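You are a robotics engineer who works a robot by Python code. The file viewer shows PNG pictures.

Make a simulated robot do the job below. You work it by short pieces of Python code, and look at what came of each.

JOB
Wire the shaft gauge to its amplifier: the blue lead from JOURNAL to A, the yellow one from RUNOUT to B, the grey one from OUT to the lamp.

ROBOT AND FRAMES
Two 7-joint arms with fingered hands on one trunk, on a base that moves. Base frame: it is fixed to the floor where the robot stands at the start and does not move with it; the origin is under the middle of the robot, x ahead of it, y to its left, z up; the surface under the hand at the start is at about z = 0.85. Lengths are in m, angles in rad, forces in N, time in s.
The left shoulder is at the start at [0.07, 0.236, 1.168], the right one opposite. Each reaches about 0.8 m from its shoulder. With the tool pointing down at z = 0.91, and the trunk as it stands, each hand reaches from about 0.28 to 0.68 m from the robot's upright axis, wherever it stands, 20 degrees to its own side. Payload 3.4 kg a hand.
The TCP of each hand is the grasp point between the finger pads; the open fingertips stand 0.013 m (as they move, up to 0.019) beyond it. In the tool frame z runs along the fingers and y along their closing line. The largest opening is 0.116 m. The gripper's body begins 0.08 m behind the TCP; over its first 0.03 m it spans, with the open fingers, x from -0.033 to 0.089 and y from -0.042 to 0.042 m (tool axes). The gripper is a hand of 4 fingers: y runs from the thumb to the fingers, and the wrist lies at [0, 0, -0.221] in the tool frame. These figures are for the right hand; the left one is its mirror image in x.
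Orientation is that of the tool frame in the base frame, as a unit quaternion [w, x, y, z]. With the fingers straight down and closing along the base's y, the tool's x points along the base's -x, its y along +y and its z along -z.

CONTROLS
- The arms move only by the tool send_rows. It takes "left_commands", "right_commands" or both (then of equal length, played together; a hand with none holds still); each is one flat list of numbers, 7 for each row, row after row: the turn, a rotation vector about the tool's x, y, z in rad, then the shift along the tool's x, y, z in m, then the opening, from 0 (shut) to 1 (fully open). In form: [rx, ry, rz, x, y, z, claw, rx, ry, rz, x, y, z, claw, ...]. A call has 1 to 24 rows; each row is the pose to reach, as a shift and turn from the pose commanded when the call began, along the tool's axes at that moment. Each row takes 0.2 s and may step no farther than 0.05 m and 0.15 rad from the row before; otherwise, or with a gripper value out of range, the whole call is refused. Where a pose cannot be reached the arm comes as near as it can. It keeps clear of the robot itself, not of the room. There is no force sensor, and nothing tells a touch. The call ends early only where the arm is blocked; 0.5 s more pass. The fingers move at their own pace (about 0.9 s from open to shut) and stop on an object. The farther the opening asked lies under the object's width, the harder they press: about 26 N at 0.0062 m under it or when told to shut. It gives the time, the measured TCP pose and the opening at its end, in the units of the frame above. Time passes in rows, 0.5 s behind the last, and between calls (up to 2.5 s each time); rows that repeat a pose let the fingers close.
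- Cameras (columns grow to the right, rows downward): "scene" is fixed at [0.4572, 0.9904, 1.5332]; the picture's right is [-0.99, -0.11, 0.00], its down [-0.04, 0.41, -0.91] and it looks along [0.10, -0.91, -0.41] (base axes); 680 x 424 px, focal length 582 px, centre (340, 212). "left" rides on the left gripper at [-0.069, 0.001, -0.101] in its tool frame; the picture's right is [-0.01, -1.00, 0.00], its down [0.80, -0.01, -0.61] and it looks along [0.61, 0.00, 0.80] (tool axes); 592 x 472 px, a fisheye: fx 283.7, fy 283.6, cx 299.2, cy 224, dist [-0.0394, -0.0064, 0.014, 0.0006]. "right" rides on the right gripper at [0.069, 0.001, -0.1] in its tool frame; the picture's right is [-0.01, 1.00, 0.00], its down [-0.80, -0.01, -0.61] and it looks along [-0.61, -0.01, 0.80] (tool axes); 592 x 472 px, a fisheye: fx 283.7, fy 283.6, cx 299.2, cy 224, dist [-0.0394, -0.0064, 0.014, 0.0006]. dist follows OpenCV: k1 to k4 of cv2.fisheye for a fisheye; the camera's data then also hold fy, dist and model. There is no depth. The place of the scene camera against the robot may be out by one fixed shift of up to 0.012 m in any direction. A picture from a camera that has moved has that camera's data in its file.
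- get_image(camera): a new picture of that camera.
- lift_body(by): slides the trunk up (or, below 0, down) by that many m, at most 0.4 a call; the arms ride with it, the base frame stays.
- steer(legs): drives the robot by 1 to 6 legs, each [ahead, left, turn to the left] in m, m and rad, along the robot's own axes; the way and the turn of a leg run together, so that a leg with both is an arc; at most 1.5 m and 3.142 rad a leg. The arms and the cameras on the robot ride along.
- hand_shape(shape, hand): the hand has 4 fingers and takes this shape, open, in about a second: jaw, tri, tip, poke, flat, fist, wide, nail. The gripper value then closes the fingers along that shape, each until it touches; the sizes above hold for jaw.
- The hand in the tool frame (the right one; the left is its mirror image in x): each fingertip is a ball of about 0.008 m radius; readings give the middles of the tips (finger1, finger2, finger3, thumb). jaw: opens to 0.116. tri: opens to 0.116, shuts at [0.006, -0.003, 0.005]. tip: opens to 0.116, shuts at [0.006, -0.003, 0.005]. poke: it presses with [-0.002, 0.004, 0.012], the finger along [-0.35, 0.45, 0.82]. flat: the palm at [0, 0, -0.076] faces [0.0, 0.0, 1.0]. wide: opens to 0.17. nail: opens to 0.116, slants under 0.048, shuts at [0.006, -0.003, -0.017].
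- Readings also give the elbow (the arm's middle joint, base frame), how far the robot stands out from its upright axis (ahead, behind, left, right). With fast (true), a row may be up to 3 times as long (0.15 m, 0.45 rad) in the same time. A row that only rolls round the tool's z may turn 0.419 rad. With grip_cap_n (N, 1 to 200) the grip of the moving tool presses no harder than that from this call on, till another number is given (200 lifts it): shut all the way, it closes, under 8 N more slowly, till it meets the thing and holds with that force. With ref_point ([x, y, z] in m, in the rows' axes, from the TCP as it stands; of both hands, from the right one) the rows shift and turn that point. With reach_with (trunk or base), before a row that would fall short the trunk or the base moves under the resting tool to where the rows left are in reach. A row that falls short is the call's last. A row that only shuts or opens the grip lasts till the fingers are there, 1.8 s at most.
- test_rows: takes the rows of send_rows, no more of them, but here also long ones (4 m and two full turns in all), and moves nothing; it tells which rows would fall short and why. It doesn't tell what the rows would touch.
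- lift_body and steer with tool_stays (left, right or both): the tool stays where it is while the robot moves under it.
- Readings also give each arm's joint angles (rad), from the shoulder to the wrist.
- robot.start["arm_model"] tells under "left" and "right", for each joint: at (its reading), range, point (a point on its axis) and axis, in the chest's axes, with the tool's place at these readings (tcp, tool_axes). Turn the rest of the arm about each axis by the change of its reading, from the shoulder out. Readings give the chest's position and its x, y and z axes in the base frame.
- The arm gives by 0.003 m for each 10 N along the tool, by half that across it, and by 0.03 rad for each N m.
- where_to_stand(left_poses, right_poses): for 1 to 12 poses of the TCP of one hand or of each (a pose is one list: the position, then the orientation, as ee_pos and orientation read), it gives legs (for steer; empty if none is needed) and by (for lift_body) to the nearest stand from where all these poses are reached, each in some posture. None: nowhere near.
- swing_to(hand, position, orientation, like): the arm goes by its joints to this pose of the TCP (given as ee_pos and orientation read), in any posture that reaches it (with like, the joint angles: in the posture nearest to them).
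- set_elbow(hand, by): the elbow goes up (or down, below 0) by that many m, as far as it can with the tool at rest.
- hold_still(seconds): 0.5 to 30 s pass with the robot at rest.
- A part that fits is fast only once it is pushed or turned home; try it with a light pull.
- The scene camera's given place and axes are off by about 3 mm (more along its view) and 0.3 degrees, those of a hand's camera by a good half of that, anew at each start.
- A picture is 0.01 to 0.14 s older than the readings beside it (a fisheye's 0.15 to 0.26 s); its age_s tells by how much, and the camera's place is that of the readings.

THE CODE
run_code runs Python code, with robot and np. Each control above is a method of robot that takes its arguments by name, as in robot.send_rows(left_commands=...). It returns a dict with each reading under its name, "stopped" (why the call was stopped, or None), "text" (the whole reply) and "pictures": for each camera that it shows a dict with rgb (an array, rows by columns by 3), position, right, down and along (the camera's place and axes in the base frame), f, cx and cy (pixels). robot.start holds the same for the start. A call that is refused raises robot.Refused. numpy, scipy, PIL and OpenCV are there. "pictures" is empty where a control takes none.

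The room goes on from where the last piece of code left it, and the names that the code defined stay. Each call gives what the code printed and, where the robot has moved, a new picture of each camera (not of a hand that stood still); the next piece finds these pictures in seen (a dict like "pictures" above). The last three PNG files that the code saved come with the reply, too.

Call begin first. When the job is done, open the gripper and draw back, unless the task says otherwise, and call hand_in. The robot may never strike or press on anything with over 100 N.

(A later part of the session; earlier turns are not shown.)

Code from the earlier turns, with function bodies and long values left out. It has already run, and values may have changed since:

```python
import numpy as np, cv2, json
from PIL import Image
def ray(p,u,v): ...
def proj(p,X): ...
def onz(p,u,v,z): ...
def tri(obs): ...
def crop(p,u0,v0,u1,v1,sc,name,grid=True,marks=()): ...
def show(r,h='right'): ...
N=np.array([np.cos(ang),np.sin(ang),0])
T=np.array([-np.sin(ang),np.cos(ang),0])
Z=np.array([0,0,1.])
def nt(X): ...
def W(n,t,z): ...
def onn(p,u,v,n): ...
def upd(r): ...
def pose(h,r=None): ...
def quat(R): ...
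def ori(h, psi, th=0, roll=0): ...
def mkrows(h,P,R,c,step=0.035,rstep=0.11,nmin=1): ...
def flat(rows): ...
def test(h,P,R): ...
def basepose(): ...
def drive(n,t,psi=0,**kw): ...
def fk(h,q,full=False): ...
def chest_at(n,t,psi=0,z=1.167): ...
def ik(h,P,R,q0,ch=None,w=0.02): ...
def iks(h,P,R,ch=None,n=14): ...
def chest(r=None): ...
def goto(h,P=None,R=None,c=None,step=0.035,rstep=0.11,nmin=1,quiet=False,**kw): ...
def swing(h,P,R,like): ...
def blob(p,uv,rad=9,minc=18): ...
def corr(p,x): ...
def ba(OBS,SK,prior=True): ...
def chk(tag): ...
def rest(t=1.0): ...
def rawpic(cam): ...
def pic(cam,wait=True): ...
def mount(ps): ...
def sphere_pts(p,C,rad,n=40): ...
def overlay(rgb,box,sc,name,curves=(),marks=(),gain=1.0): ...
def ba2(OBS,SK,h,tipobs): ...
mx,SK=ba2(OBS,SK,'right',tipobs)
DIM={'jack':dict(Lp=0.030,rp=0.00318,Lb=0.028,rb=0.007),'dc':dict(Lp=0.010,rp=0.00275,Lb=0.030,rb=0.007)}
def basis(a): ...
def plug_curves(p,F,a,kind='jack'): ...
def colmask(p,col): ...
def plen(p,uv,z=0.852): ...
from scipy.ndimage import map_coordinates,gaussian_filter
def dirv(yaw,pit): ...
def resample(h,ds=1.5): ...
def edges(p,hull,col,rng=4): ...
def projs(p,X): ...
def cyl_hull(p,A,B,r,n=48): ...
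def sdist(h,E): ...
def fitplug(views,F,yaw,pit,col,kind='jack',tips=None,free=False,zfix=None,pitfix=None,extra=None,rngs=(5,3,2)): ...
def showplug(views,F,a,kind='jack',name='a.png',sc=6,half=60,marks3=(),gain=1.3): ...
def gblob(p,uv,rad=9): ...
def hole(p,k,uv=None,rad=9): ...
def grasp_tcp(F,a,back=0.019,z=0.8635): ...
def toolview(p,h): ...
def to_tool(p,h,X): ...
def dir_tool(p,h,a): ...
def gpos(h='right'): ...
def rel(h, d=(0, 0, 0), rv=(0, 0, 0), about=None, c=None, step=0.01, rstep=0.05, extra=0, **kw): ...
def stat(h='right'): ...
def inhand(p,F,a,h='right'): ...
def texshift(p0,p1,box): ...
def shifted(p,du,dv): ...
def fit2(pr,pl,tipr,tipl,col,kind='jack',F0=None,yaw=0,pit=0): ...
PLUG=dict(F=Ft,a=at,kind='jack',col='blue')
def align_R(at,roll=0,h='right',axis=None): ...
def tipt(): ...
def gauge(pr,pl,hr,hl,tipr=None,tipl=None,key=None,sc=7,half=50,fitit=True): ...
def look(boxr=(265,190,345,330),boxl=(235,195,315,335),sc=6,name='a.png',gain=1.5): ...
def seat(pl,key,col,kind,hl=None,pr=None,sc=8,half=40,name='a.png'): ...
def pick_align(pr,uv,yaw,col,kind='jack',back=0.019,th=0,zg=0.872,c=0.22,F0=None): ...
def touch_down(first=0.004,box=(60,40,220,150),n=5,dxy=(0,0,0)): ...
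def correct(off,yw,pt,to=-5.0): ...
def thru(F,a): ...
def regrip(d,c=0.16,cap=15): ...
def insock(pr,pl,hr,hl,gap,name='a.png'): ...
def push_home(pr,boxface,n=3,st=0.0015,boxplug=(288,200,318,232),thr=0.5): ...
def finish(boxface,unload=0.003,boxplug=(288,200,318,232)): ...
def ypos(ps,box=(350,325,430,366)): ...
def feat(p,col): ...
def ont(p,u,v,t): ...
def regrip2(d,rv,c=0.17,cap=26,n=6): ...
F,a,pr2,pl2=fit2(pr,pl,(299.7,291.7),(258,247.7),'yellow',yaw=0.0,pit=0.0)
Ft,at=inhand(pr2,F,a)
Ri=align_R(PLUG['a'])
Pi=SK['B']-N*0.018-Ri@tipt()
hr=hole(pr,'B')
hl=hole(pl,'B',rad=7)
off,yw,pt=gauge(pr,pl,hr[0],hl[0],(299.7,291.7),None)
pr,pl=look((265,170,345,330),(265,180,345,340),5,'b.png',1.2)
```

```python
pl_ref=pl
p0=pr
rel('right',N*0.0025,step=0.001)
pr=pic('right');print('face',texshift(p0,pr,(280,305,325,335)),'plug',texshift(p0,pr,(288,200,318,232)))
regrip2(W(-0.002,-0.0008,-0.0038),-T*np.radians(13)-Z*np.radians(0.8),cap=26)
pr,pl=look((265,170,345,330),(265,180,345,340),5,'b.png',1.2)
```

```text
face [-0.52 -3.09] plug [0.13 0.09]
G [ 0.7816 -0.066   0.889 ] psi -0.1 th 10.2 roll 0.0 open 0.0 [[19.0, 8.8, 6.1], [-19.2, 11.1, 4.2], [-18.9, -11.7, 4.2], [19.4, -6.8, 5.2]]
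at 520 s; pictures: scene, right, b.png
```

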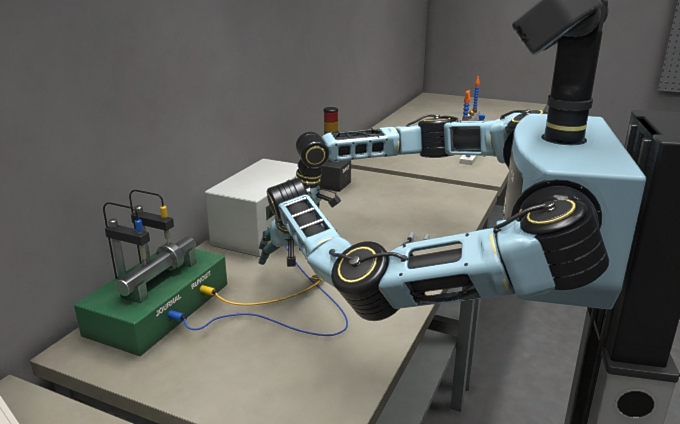

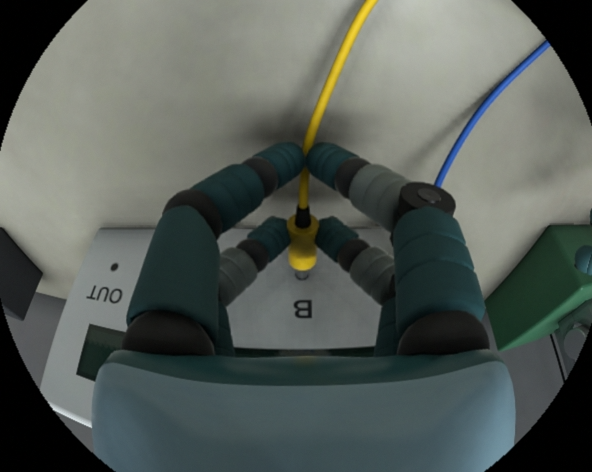

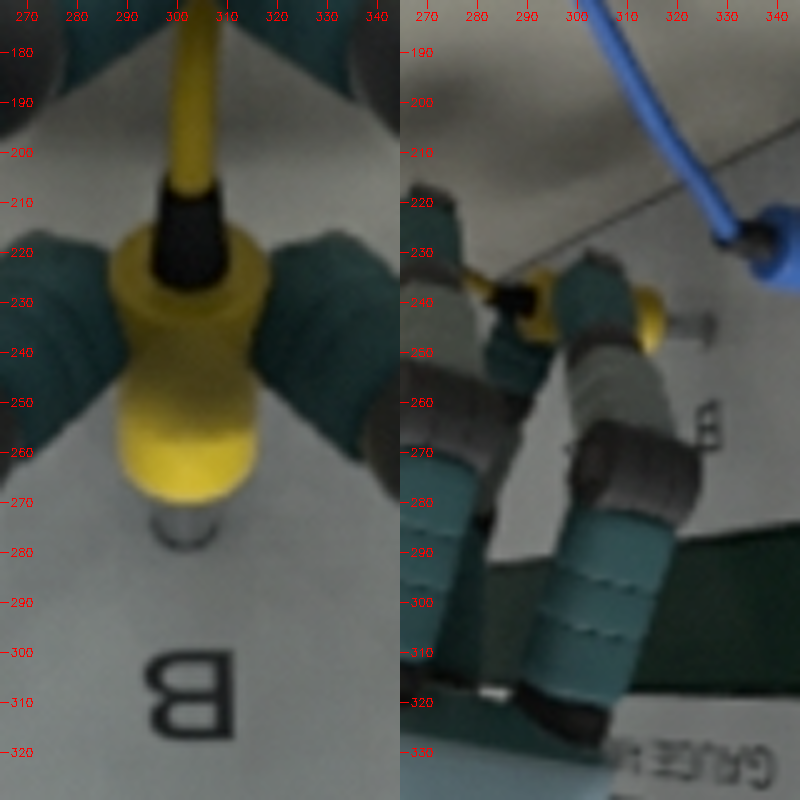

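```python
F,a,Ht=insock(pr,pl,(301.6,274.6),hl[0],0.016)
yw,pt=np.arctan2(a@T,a@N),np.arcsin(a[2]);gap=-(F-tri([(pr,301.6,274.6),(pl,*hl[0])])[0])@N;print(gap)
rel('right',[0,0,0],-Z*np.clip(yw,-.03,.03)+T*np.clip(pt,-.03,.03),about=Ht)
rel('right',N*(gap+0.0005),step=0.002)
pr,pl=look((265,170,345,330),(265,180,345,340),5,'b.png',1.2)
pr=push_home(pr,(285,275,325,312),n=4)
pr,pl=look((265,170,345,330),(265,180,345,340),5,'c.png',1.2)
```

```text
hole [ 0.8176 -0.0672  0.8895] [[-0.1, -0.6], [0.2, 0.3]]
F [ 0.8018 -0.0669  0.8894] yaw -0.6 pitch 1.0 Lb,rb [0.0275 0.007 ] med res 0.44 [88, 27]
body front minus hole [-15.7892   0.2245  -0.1275]
  pinch is 21.0 mm behind front; axis off the pinch (tool)  [ 0.  -0.3  0.2] axis in tool [-0.987  -0.0099  0.1604]
0.01578922858494109
G [ 0.7937 -0.0647  0.8904] psi 0.5 th 9.2 roll -0.2 open 0.0 [[19.0, 8.8, 6.1], [-19.2, 11.1, 4.2], [-18.9, -11.7, 4.2], [19.4, -6.8, 5.2]]
  face [ 0.18 -1.32] plug [-0.02 -0.26] G [ 0.7949 -0.066   0.89  ]
  face [-1.03 -1.96] plug [-0.03 -0.21] G [ 0.798  -0.0663  0.8914]
  face [ 0.35 -0.38] plug [ 0.08 -0.21] G [ 0.7984 -0.0664  0.8913]
G [ 0.7985 -0.0665  0.8912] psi 0.6 th 9.0 roll -0.3 open 0.0 [[19.0, 8.8, 6.1], [-19.2, 11.1, 4.2], [-18.9, -11.7, 4.2], [19.4, -6.8, 5.2]]
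at 530 s; pictures: scene, right, a.png, b.png, c.png
```

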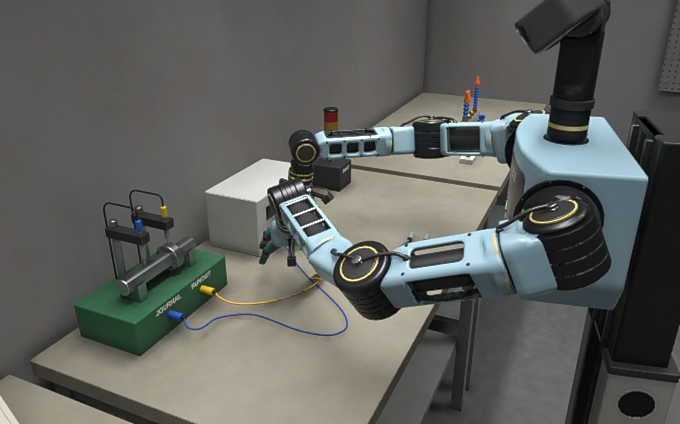

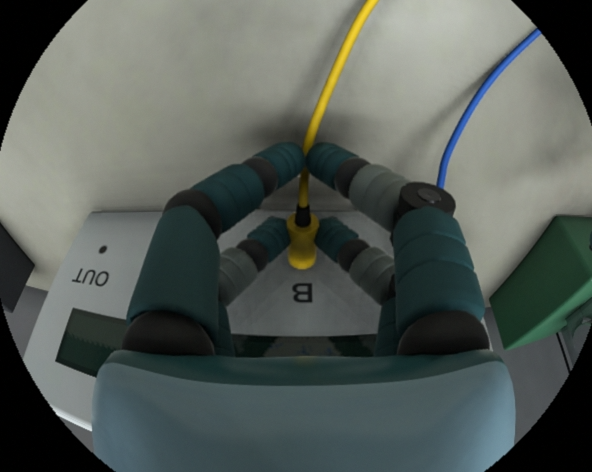

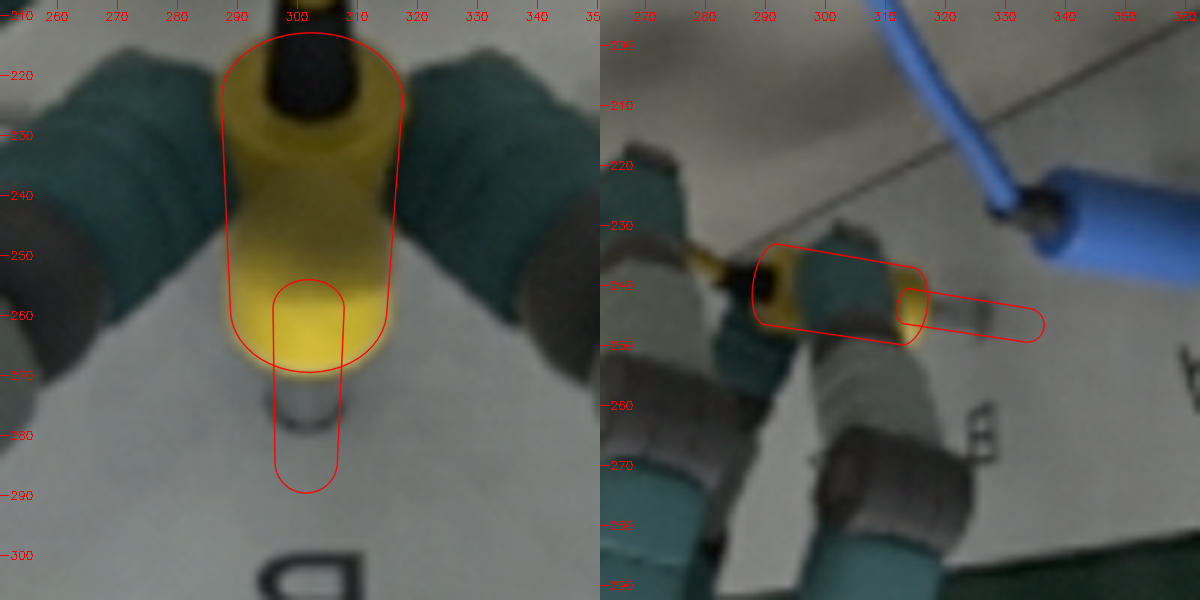

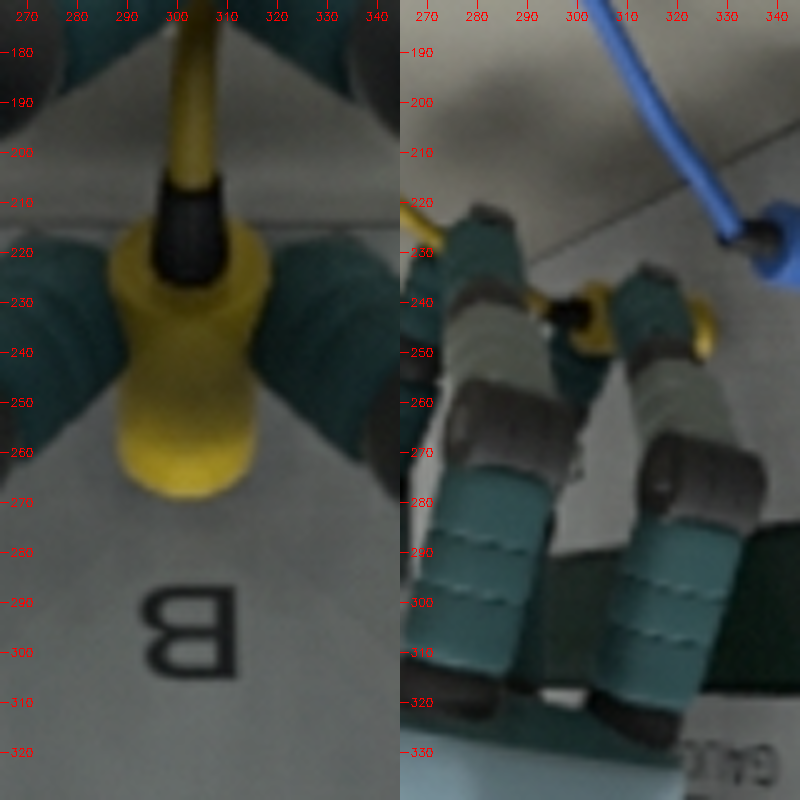

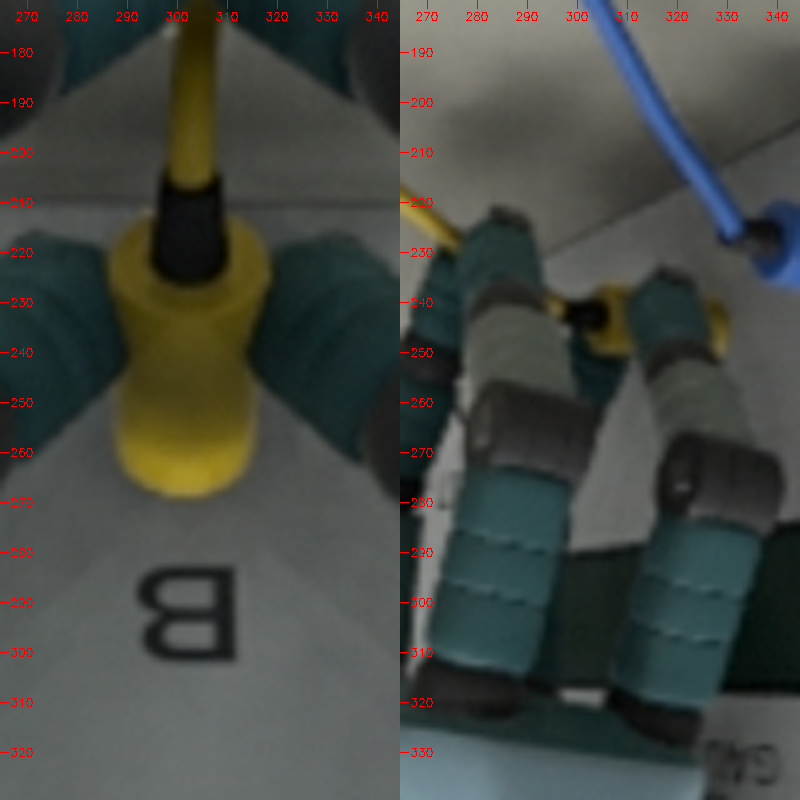

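```python
finish((285,275,325,312))
goto('right',W(0.73,-0.15,0.96),ori('right',30,12),c=0.9)
pr=pic('right');pl=pic('left',False)
print('amp in left',texshift(pl_ref,pl,(370,170,410,300)))
seat(pl,'B','yellow','jack',hl[0],pr)
```

```text
light pull: face [-0.31  1.11] plug [0.11 1.15]
right at [ 0.7267 -0.1501  0.9611] err mm [-3.3 -0.1  1.1] rot err deg 0.4 open 0.1054 q [ 1.22  1.16 -1.14  1.56  1.42 -1.46 -1.52]
amp in left [-2.37  0.43]
at 540 s; pictures: scene, right, a.png
```

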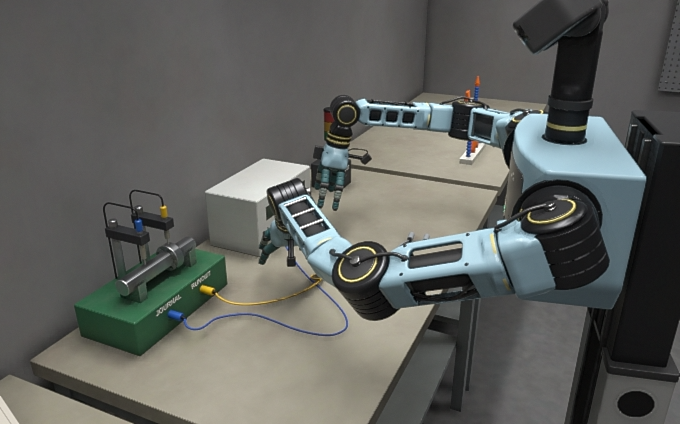

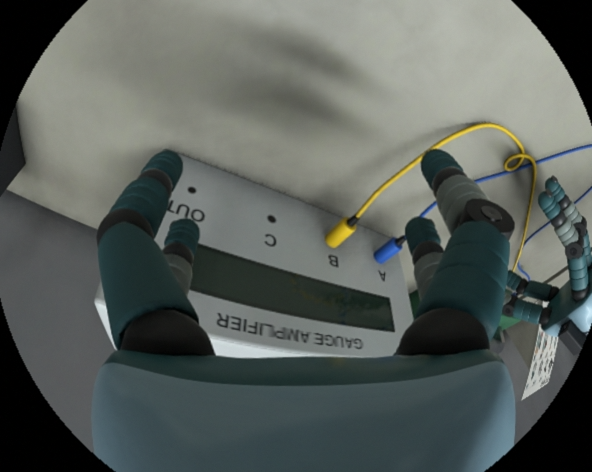

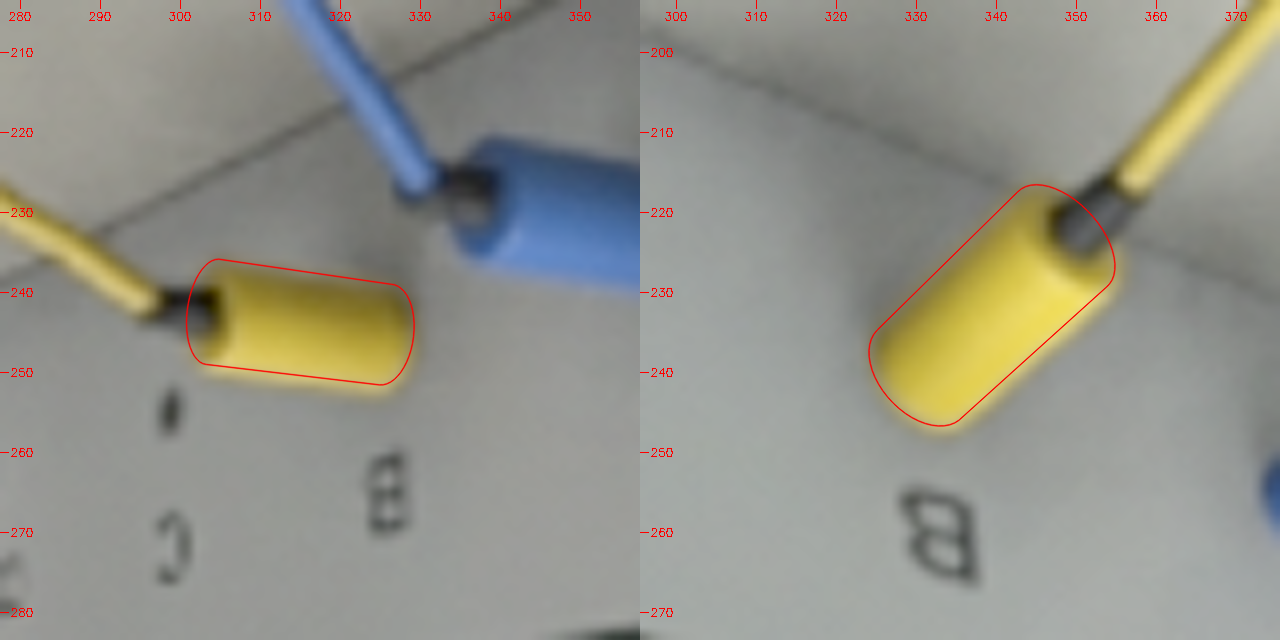

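```python
goto('left',W(0.65,0.16,0.98),ori('left',-55,30),quiet=True)
goto('left',W(0.56,0.28,1.03),ori('left',-50,20))
goto('right',W(0.64,-0.20,0.98),ori('right',0,15))
drive(0.12,-0.08,12)
LV=[]
for (n,t,z,psi,th) in [(0.74,-0.48,0.90,0,28),(0.73,-0.43,0.92,-25,22),(0.73,-0.53,0.92,25,22),(0.70,-0.47,0.97,0,25)]:
    goto('right',W(n,t,z),ori('right',psi,th))
    LV.append(pic('right'))
Image.fromarray(np.vstack([np.hstack([overlay(LV[i]['rgb'],(200,140,400,340),3,None,gain=1.8) for i in ii]) for ii in((0,1),(2,3))])).save('a.png')
```

```text
left at [0.559  0.2806 1.0306] err mm [-1.   0.6  0.6] rot err deg 0.41 open 0.1161 q [ 1.23  0.68 -1.    1.95 -1.74  1.63  1.65]
right at [ 0.6425 -0.1999  0.9791] err mm [ 2.5  0.1 -0.9] rot err deg 0.43 open 0.1054 q [ 1.14  1.55 -1.1   2.02  1.41 -1.4  -0.89]
base [ 0.1213 -0.0818  0.    ] 12.11205581258711 [0.545, 0.263, 0.458, 0.573]
right at [ 0.7403 -0.4772  0.9003] err mm [0.3 2.8 0.3] rot err deg 0.48 open 0.1054 q [ 0.99  1.46 -1.19  1.6   1.29 -0.92 -1.13]
right at [ 0.7276 -0.4316  0.921 ] err mm [-2.4 -1.6  1. ] rot err deg 0.09 open 0.1054 q [ 1.07  1.31 -1.15  1.68  1.11 -1.31 -0.53]
right at [ 0.7327 -0.5285  0.919 ] err mm [ 2.7  1.5 -1. ] rot err deg 0.22 open 0.1054 q [ 0.99  1.42 -1.08  1.27  1.69 -1.11 -2.02]
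right at [ 0.6993 -0.4721  0.9709] err mm [-0.7 -2.1  0.9] rot err deg 0.27 open 0.1054 q [ 1.    1.61 -1.05  1.8   1.39 -1.12 -1.12]
at 558 s; pictures: scene, right, left, a.png
```

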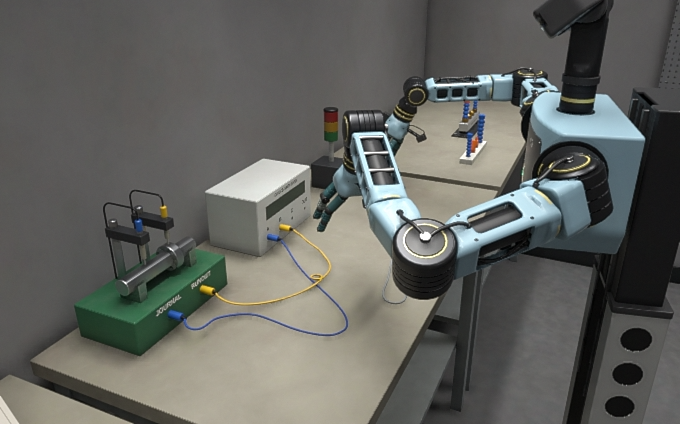

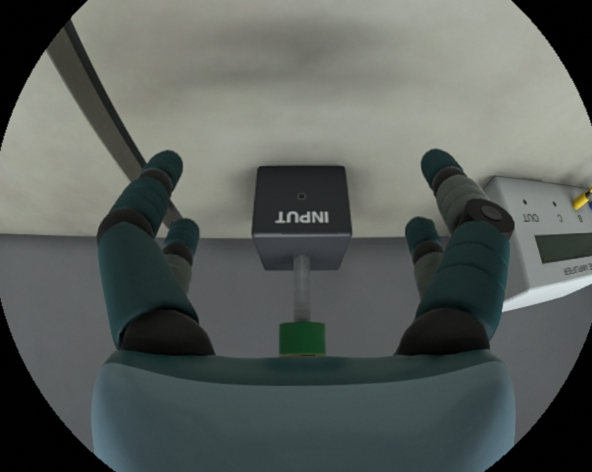

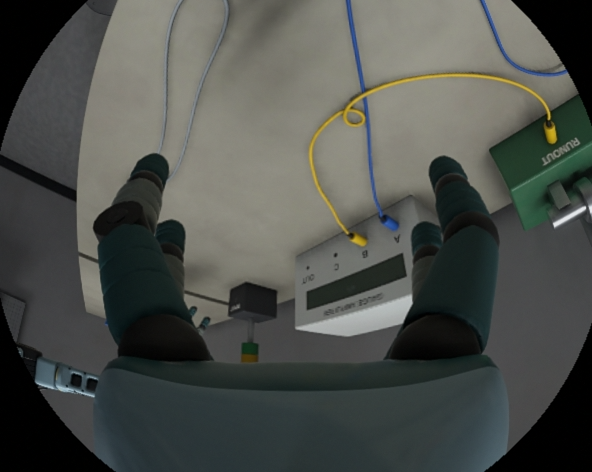

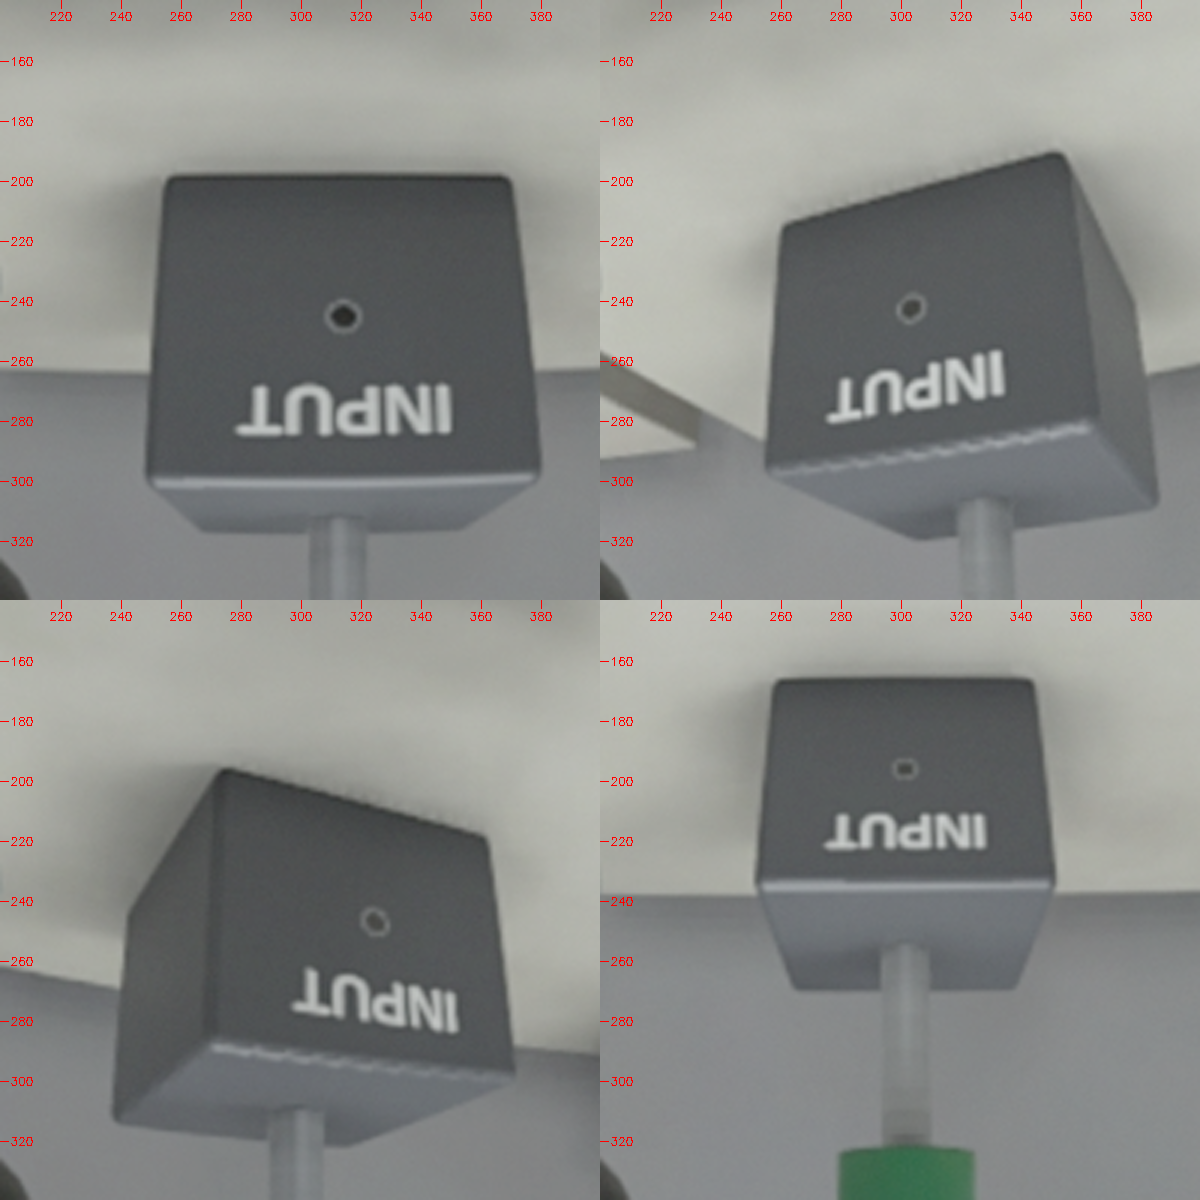

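```python
X,e=tri([(LV[0],314,244.8),(LV[1],303.3,242.2),(LV[2],324.7,247),(LV[3],301.3,195.8)]);print('L',nt(X),e);SK['L']=X.copy();SK['L'][2]=0.89
Xp,e=tri([(LV[0],312.3,313.5),(LV[1],328,308),(LV[2],298.5,311.5),(LV[3],301.5,257)]);print('pole foot',nt(Xp),e)
print('face',nt(tri([(LV[0],249,300),(LV[1],255.5,297),(LV[2],269.5,289),(LV[3],252.5,234.5)])[0]),nt(tri([(LV[0],379.5,299),(LV[1],365,281.5),(LV[2],371.5,298),(LV[3],351,234)])[0]))
nl=(Xp@N);print('lens',nt(onn(LV[3],279,325,nl)),nt(onn(LV[3],324.5,325,nl)))
goto('right',W(0.60,-0.33,0.98),ori('right',-40,5),quiet=True)
drive(0.07,-0.02,8)
goto('right',W(0.505,-0.19,0.925),ori('right',-88,0),c=0.7)
pr=pic('right');stat()
crop(pr,220,120,400,280,5,'a.png')
```

```text
L [ 0.8157 -0.4723  0.89  ] [[0.6, -1.0], [0.2, 0.6], [0.3, 0.2], [-0.8, 0.2]]
pole foot [ 0.8656 -0.4722  0.9314] [[0.5, -0.9], [-0.1, 0.4], [0.3, 0.0], [-0.6, 0.4]]
face [ 0.8181 -0.5153  0.9287] [ 0.8182 -0.4284  0.9282]
lens [ 0.8656 -0.493   1.0005] [ 0.8656 -0.4501  1.0007]
base [ 0.0692 -0.0242  0.    ] 7.986759687645183 [0.545, 0.263, 0.46, 0.567]
right at [ 0.5054 -0.1909  0.9251] err mm [ 0.4 -0.9  0.1] rot err deg 0.17 open 0.0798 q [ 0.98  1.02 -1.04  2.09  1.31 -1.72  1.07]
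G [ 0.5056 -0.209   0.92  ] psi -88.0 th -0.1 roll 0.1 open 0.0798 [[18.4, 48.2, 5.2], [-19.0, 47.7, 4.1], [-19.7, -49.0, 5.2], [18.8, -49.3, 3.9]]
at 566 s; pictures: scene, right, left, a.png
```

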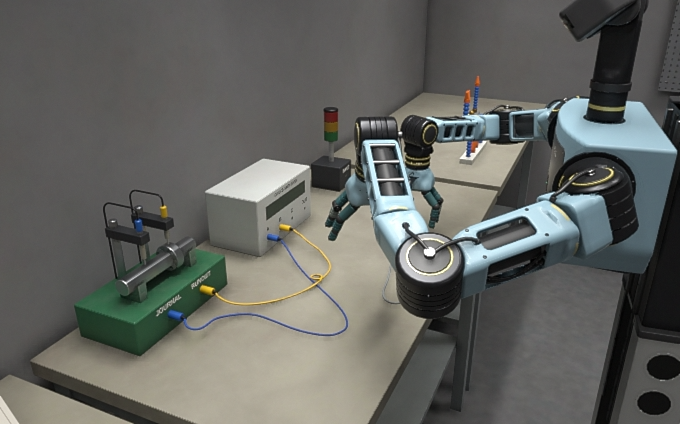

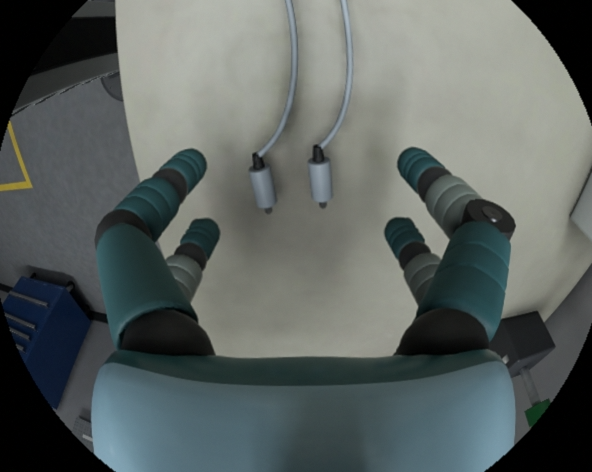

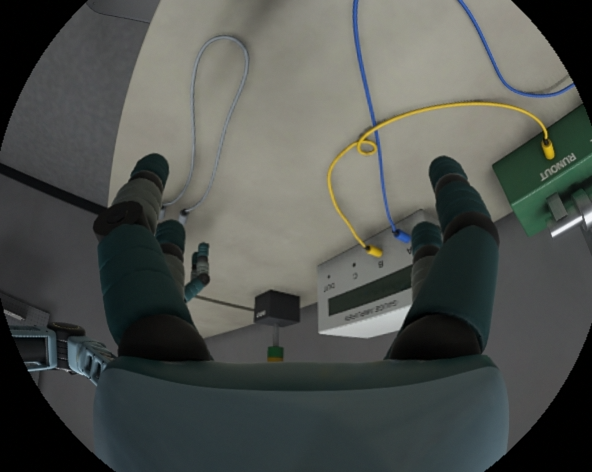

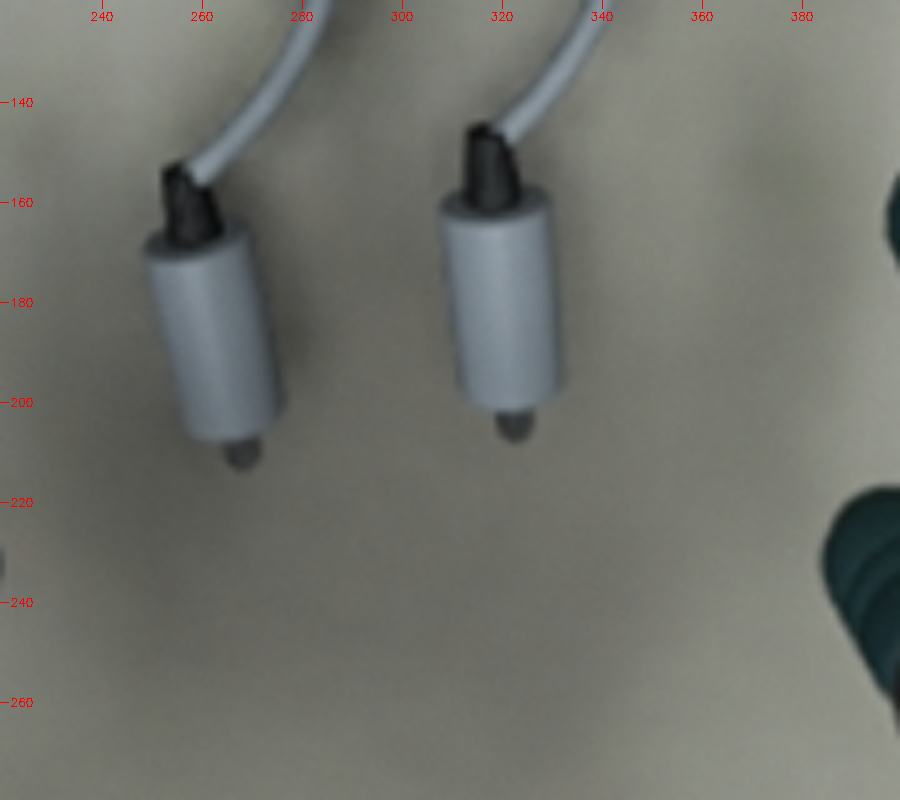

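```python
SK['L']=W(0.8165,-0.4723,0.890)
DIM['dc']=dict(Lp=0.010,rp=0.00275,Lb=0.0275,rb=0.007)
PLUG.update(col='grey',kind='dc')
def feat(p,col):
    x=p['rgb'].astype(float)
    if col=='blue': return (x[...,2]-x[...,0])/60
    if col=='yellow': return (x[...,0]-x[...,2])/55
    if col=='grey':
        x=gaussian_filter(x,(0.6,0.6,0)); return (x[...,2]-x[...,1])/12
F,a,d,rv=pick_align(pr,(320.3,179),-82,'grey','dc',zg=0.885,th=-6,back=0.022)
showplug([pr],F,a,'dc',name='b.png',half=45,sc=8,gain=1)
yaw0=np.degrees(np.arctan2(a@T,a@N))
rel('right',d,rv,c=0.19)
pr=pic('right');stat()
F,a,d,rv=pick_align(pr,None,yaw0,'grey','dc',zg=0.868,F0=F,th=-6,back=0.022)
showplug([pr],F,a,'dc',half=90,sc=5,gain=1)
```

```text
F [ 0.5212 -0.2277  0.857 ] yaw -81.5 pitch -0.0 Lb,rb [0.0275 0.007 ] med res 0.36 [73]
move [ 10.9   4.3 -33.5] turn [5.9 0.6 6.6]
G [ 0.5166 -0.2051  0.8866] psi -81.4 th -6.0 roll 0.1 open 0.0207 [[18.9, 18.7, 5.2], [-18.7, 19.0, 5.2], [-18.4, -18.4, 4.9], [19.5, -19.2, 5.1]]
F [ 0.5203 -0.2278  0.857 ] yaw -81.5 pitch -0.0 Lb,rb [0.0275 0.007 ] med res 0.48 [84]
move [  0.2   0.6 -16.8] turn [-0.1 -0.   0.1]
at 568 s; pictures: scene, right, b.png, a.png
```

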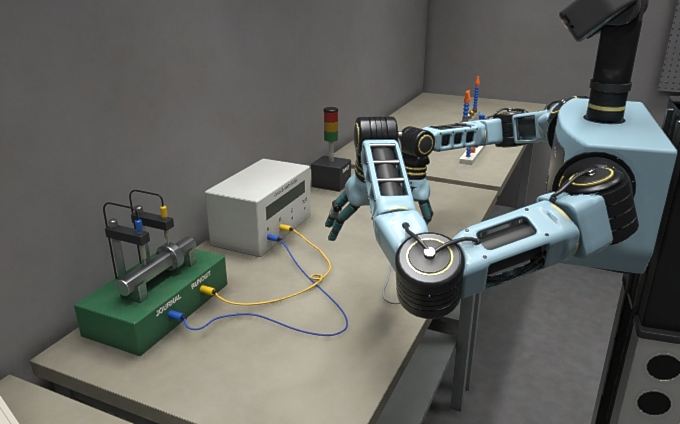

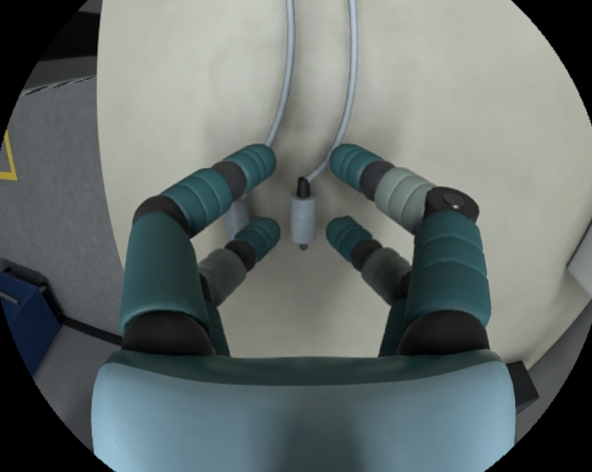

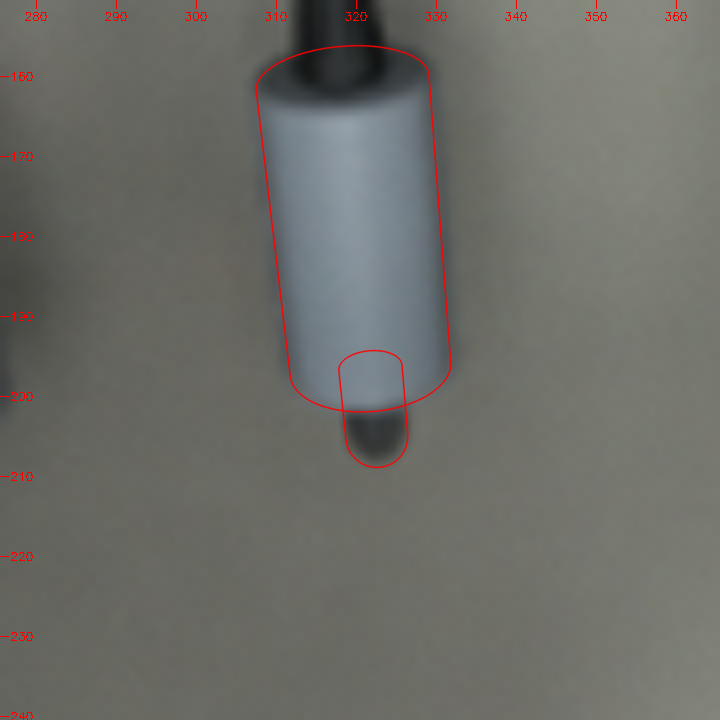

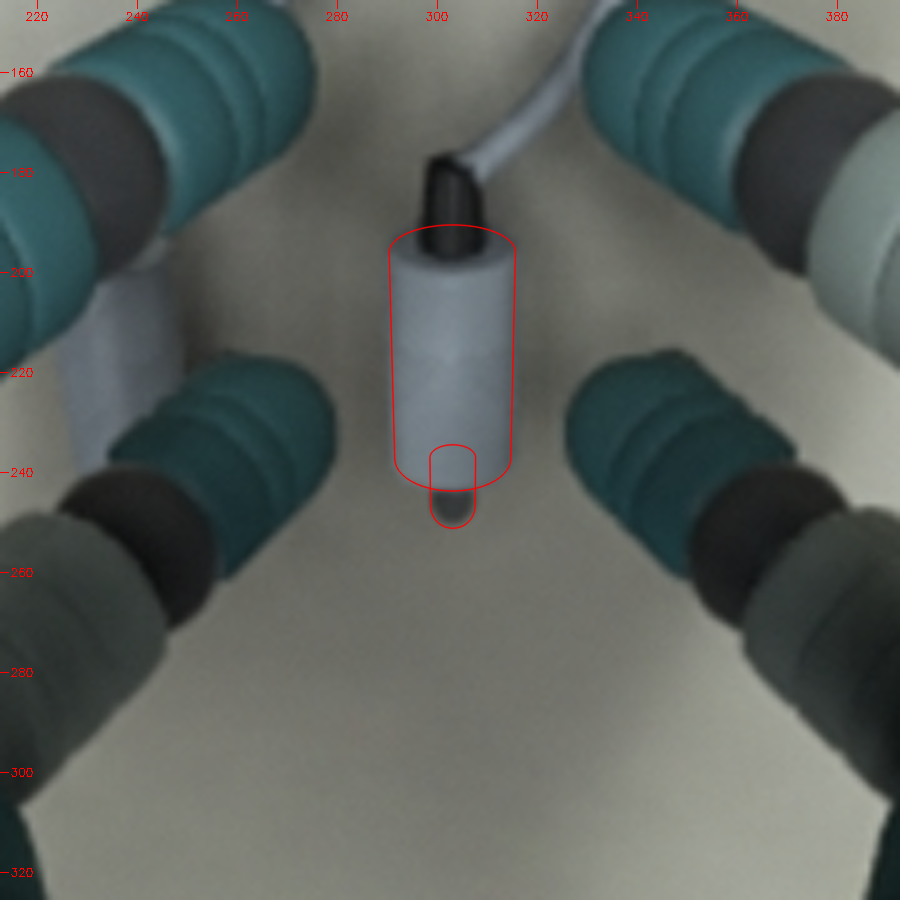

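```python
DIM['dc']['Lp']=0.0095
rel('right',d,rv,step=0.005)
pr=pic('right');stat()
F,a,d,rv=pick_align(pr,None,yaw0,'grey','dc',zg=0.859,F0=F,th=-6,back=0.0215)
pr=touch_down(-d[2]-0.003,box=(85,20,135,150),n=4,dxy=[d[0]*0.6,d[1]*0.6,0]);stat()
rel('right',c=0.0,extra=4,grip_cap_n=4)
pa=pic('right');stat()
p0,R0=pose('right')
rel('right',[0,0,0],-R0[:,1]*np.radians(6),rstep=0.025)
pb=pic('right');stat()
Image.fromarray(np.hstack([overlay(p['rgb'],(235,100,375,300),5,None,gain=1.2) for p in(pr,pa,pb)])).resize((1680,800)).save('a.png')
```

```text
G [ 0.5159 -0.2027  0.8687] psi -81.5 th -6.0 roll 0.1 open 0.0207 [[18.9, 18.7, 5.2], [-18.7, 19.0, 5.2], [-19.3, -18.5, 4.4], [19.5, -19.2, 5.1]]
F [ 0.5203 -0.2284  0.857 ] yaw -80.9 pitch -0.0 Lb,rb [0.0275 0.007 ] med res 0.51 [84]
move [  0.3  -2.2 -10. ] turn [-0.   0.   0.5]
  Gz 0.8623 shift [-0.01  0.03]
G [ 0.5158 -0.2047  0.8623] psi -81.5 th -6.0 roll 0.1 open 0.0207 [[18.9, 18.7, 5.2], [-18.7, 19.0, 5.2], [-19.3, -18.5, 4.4], [19.5, -19.2, 5.1]]
G [ 0.5158 -0.2047  0.8625] psi -81.5 th -6.0 roll 0.1 open 0.0 [[18.3, 7.7, 5.1], [-18.7, 13.0, 4.5], [-18.5, -12.6, 5.5], [19.2, -3.6, 5.3]]
G [ 0.5161 -0.2053  0.8629] psi -81.4 th -0.1 roll 0.2 open 0.0 [[18.3, 7.7, 5.1], [-18.7, 13.0, 4.5], [-18.5, -12.6, 5.5], [19.2, -3.6, 5.3]]
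at 579 s; pictures: scene, right, a.png
```

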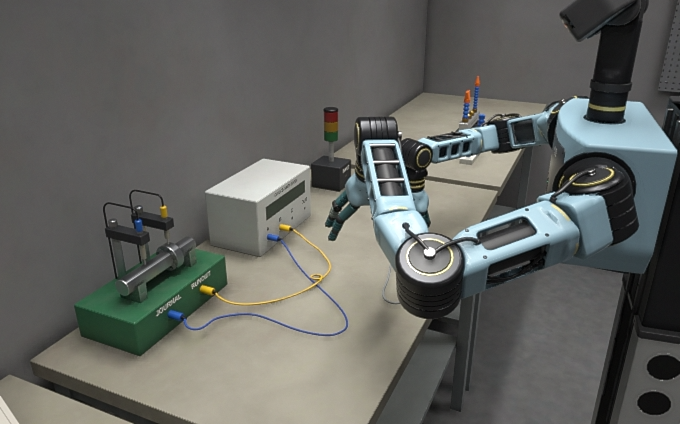

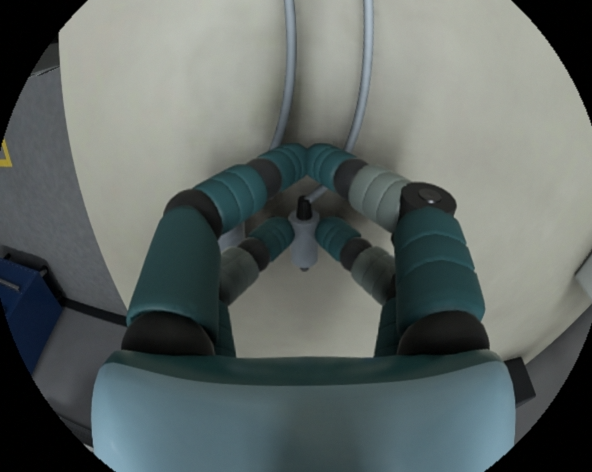

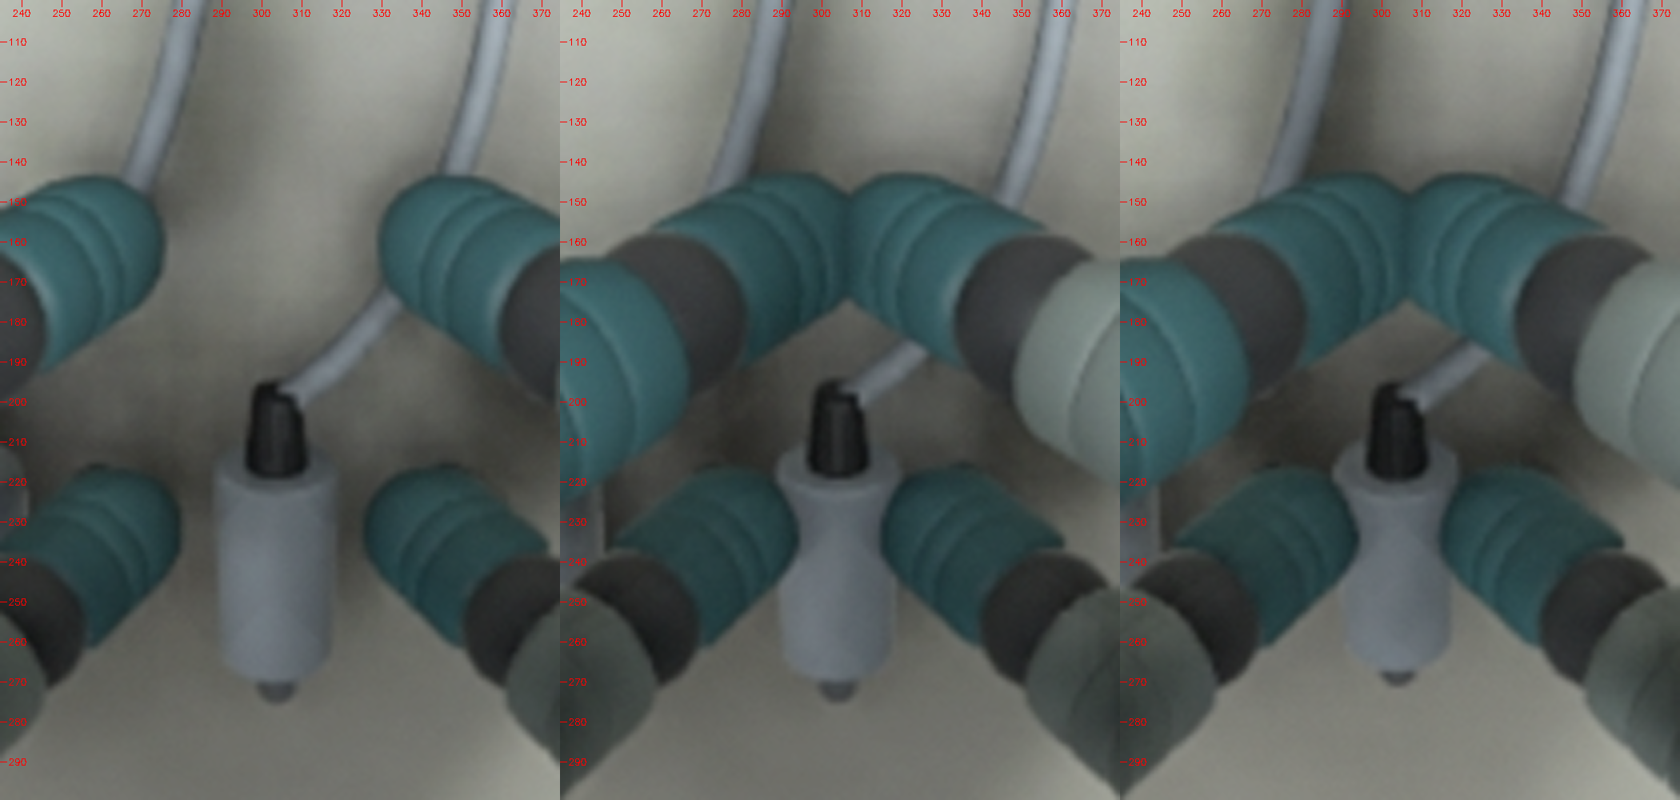

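```python
rel('right',c=0.0,extra=2,grip_cap_n=1)
p0=pic('right')
for i in range(4):
    rel('right',[0,0,-0.0012]);p1=pic('right');print('Gz %.4f'%gpos()[2],'edge',texshift(p0,p1,(50,50,90,170)),'cable',texshift(p0,p1,(350,5,385,120)),'plug',texshift(p0,p1,(292,190,318,225)));p0=p1
stat();pa=p1
rel('right',c=0.0,extra=3,grip_cap_n=15)
pb=pic('right');stat()
Image.fromarray(np.hstack([overlay(p['rgb'],(235,100,375,300),5,None,gain=1.2) for p in(pa,pb)])).save('a.png')
```

```text
Gz 0.8610 edge [-0.65 -0.16] cable [1.01 0.82] plug [0.09 0.96]
Gz 0.8609 edge [-0.11 -0.05] cable [0.13 0.34] plug [0.08 0.05]
Gz 0.8607 edge [-0.95  0.1 ] cable [0.41 2.7 ] plug [-0.24  0.93]
Gz 0.8594 edge [-1.95  0.4 ] cable [-0.62  2.54] plug [0.18 1.12]
G [ 0.5156 -0.2052  0.8594] psi -81.5 th -0.0 roll 0.2 open 0.0 [[18.3, 7.7, 5.1], [-18.3, 14.4, 3.7], [-18.2, -12.6, 5.6], [19.2, -4.7, 5.1]]
G [ 0.5169 -0.2043  0.8587] psi -81.4 th 0.1 roll 0.2 open 0.0001 [[19.3, 7.0, 2.8], [-19.4, 13.0, 4.2], [-19.5, -10.9, 3.6], [19.4, -3.2, 3.5]]
at 590 s; pictures: scene, right, a.png
```

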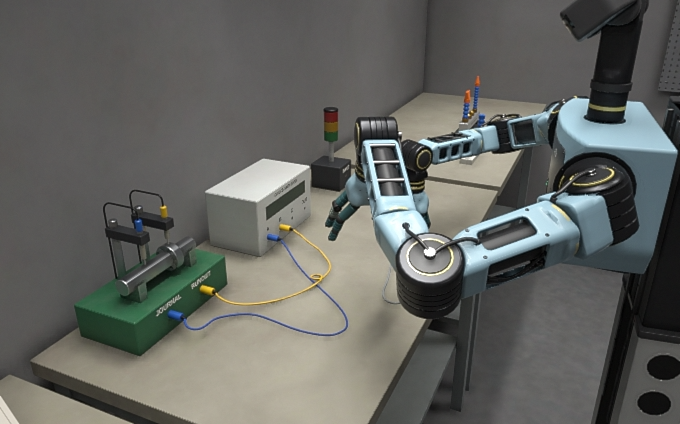

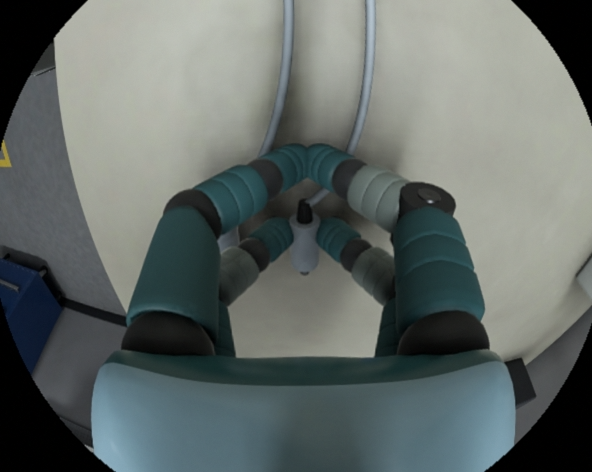

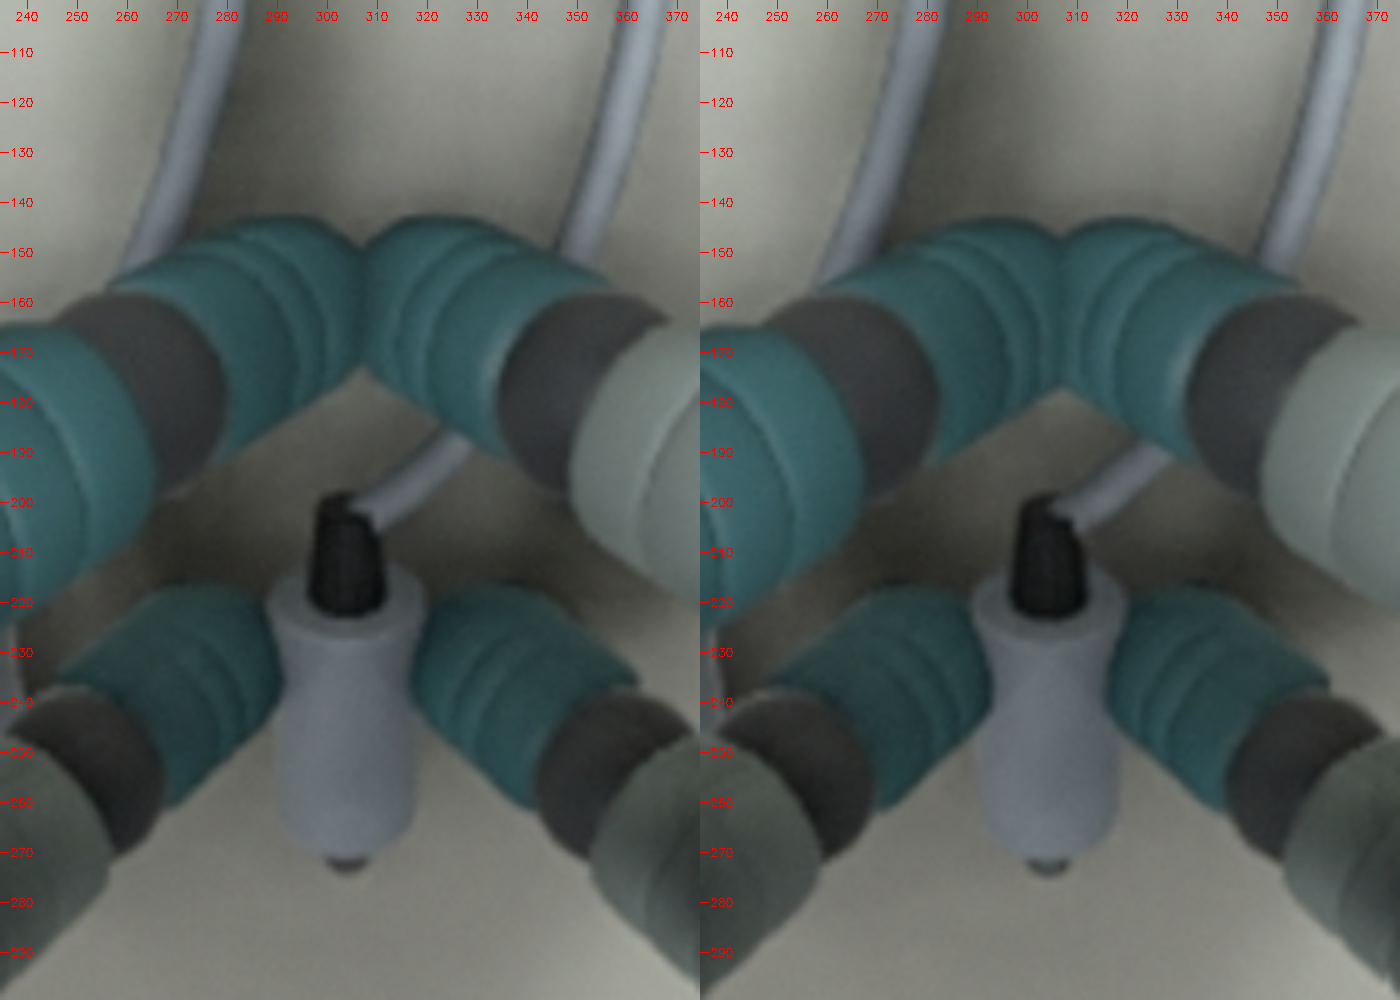

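```python
rel('right',W(0.004,0,0.04),step=0.008)
pa=pic('right')
goto('right',W(0.57,-0.19,0.925),ori('right',-40,0),step=0.015,rstep=0.07,quiet=True)
goto('right',W(0.61,-0.18,0.925),ori('right',0,0),step=0.015,rstep=0.07)
drive(0.12,-0.08,12,tool_stays='both')
goto('right',W(0.675,-0.1965,0.915),ori('right',0,0),step=0.015)
goto('left',W(0.64,0.03,0.98),ori('left',-60,30),quiet=True)
goto('left',W(0.695,-0.065,0.94),ori('left',-68,35))
pr=pic('right');pl=pic('left',False);stat()
Image.fromarray(np.hstack([overlay(p['rgb'],(255,140,355,300),5,None,gain=1.2) for p in(pa,pr)])).save('a.png')
overlay(pl['rgb'],(200,170,360,290),6,'b.png',gain=1.4);0
```

```text
right at [ 0.613  -0.1779  0.9241] err mm [ 3.   2.1 -0.9] rot err deg 0.26 open 0.0 q [ 1.18  0.78 -1.17  1.58  1.3  -1.69 -0.7 ]
base [ 0.1199 -0.0804  0.    ] 11.940168474047864 [0.512, 0.263, 0.495, 0.496]
right at [ 0.6709 -0.196   0.9155] err mm [-4.1  0.5  0.5] rot err deg 0.28 open 0.0 q [ 1.15  0.78 -1.15  1.58  1.27 -1.68 -0.64]
left at [ 0.6935 -0.0666  0.9417] err mm [-1.5 -1.6  1.7] rot err deg 0.28 open 0.1161 q [ 1.17  0.09 -1.11  1.1  -1.81  1.2   1.  ]
G [ 0.6915 -0.1974  0.9103] psi -0.1 th 0.1 roll 0.4 open 0.0 [[19.3, 7.0, 2.8], [-19.4, 13.0, 4.2], [-19.5, -10.9, 3.6], [19.4, -3.2, 3.5]]
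at 606 s; pictures: scene, right, left, a.png, b.png
```

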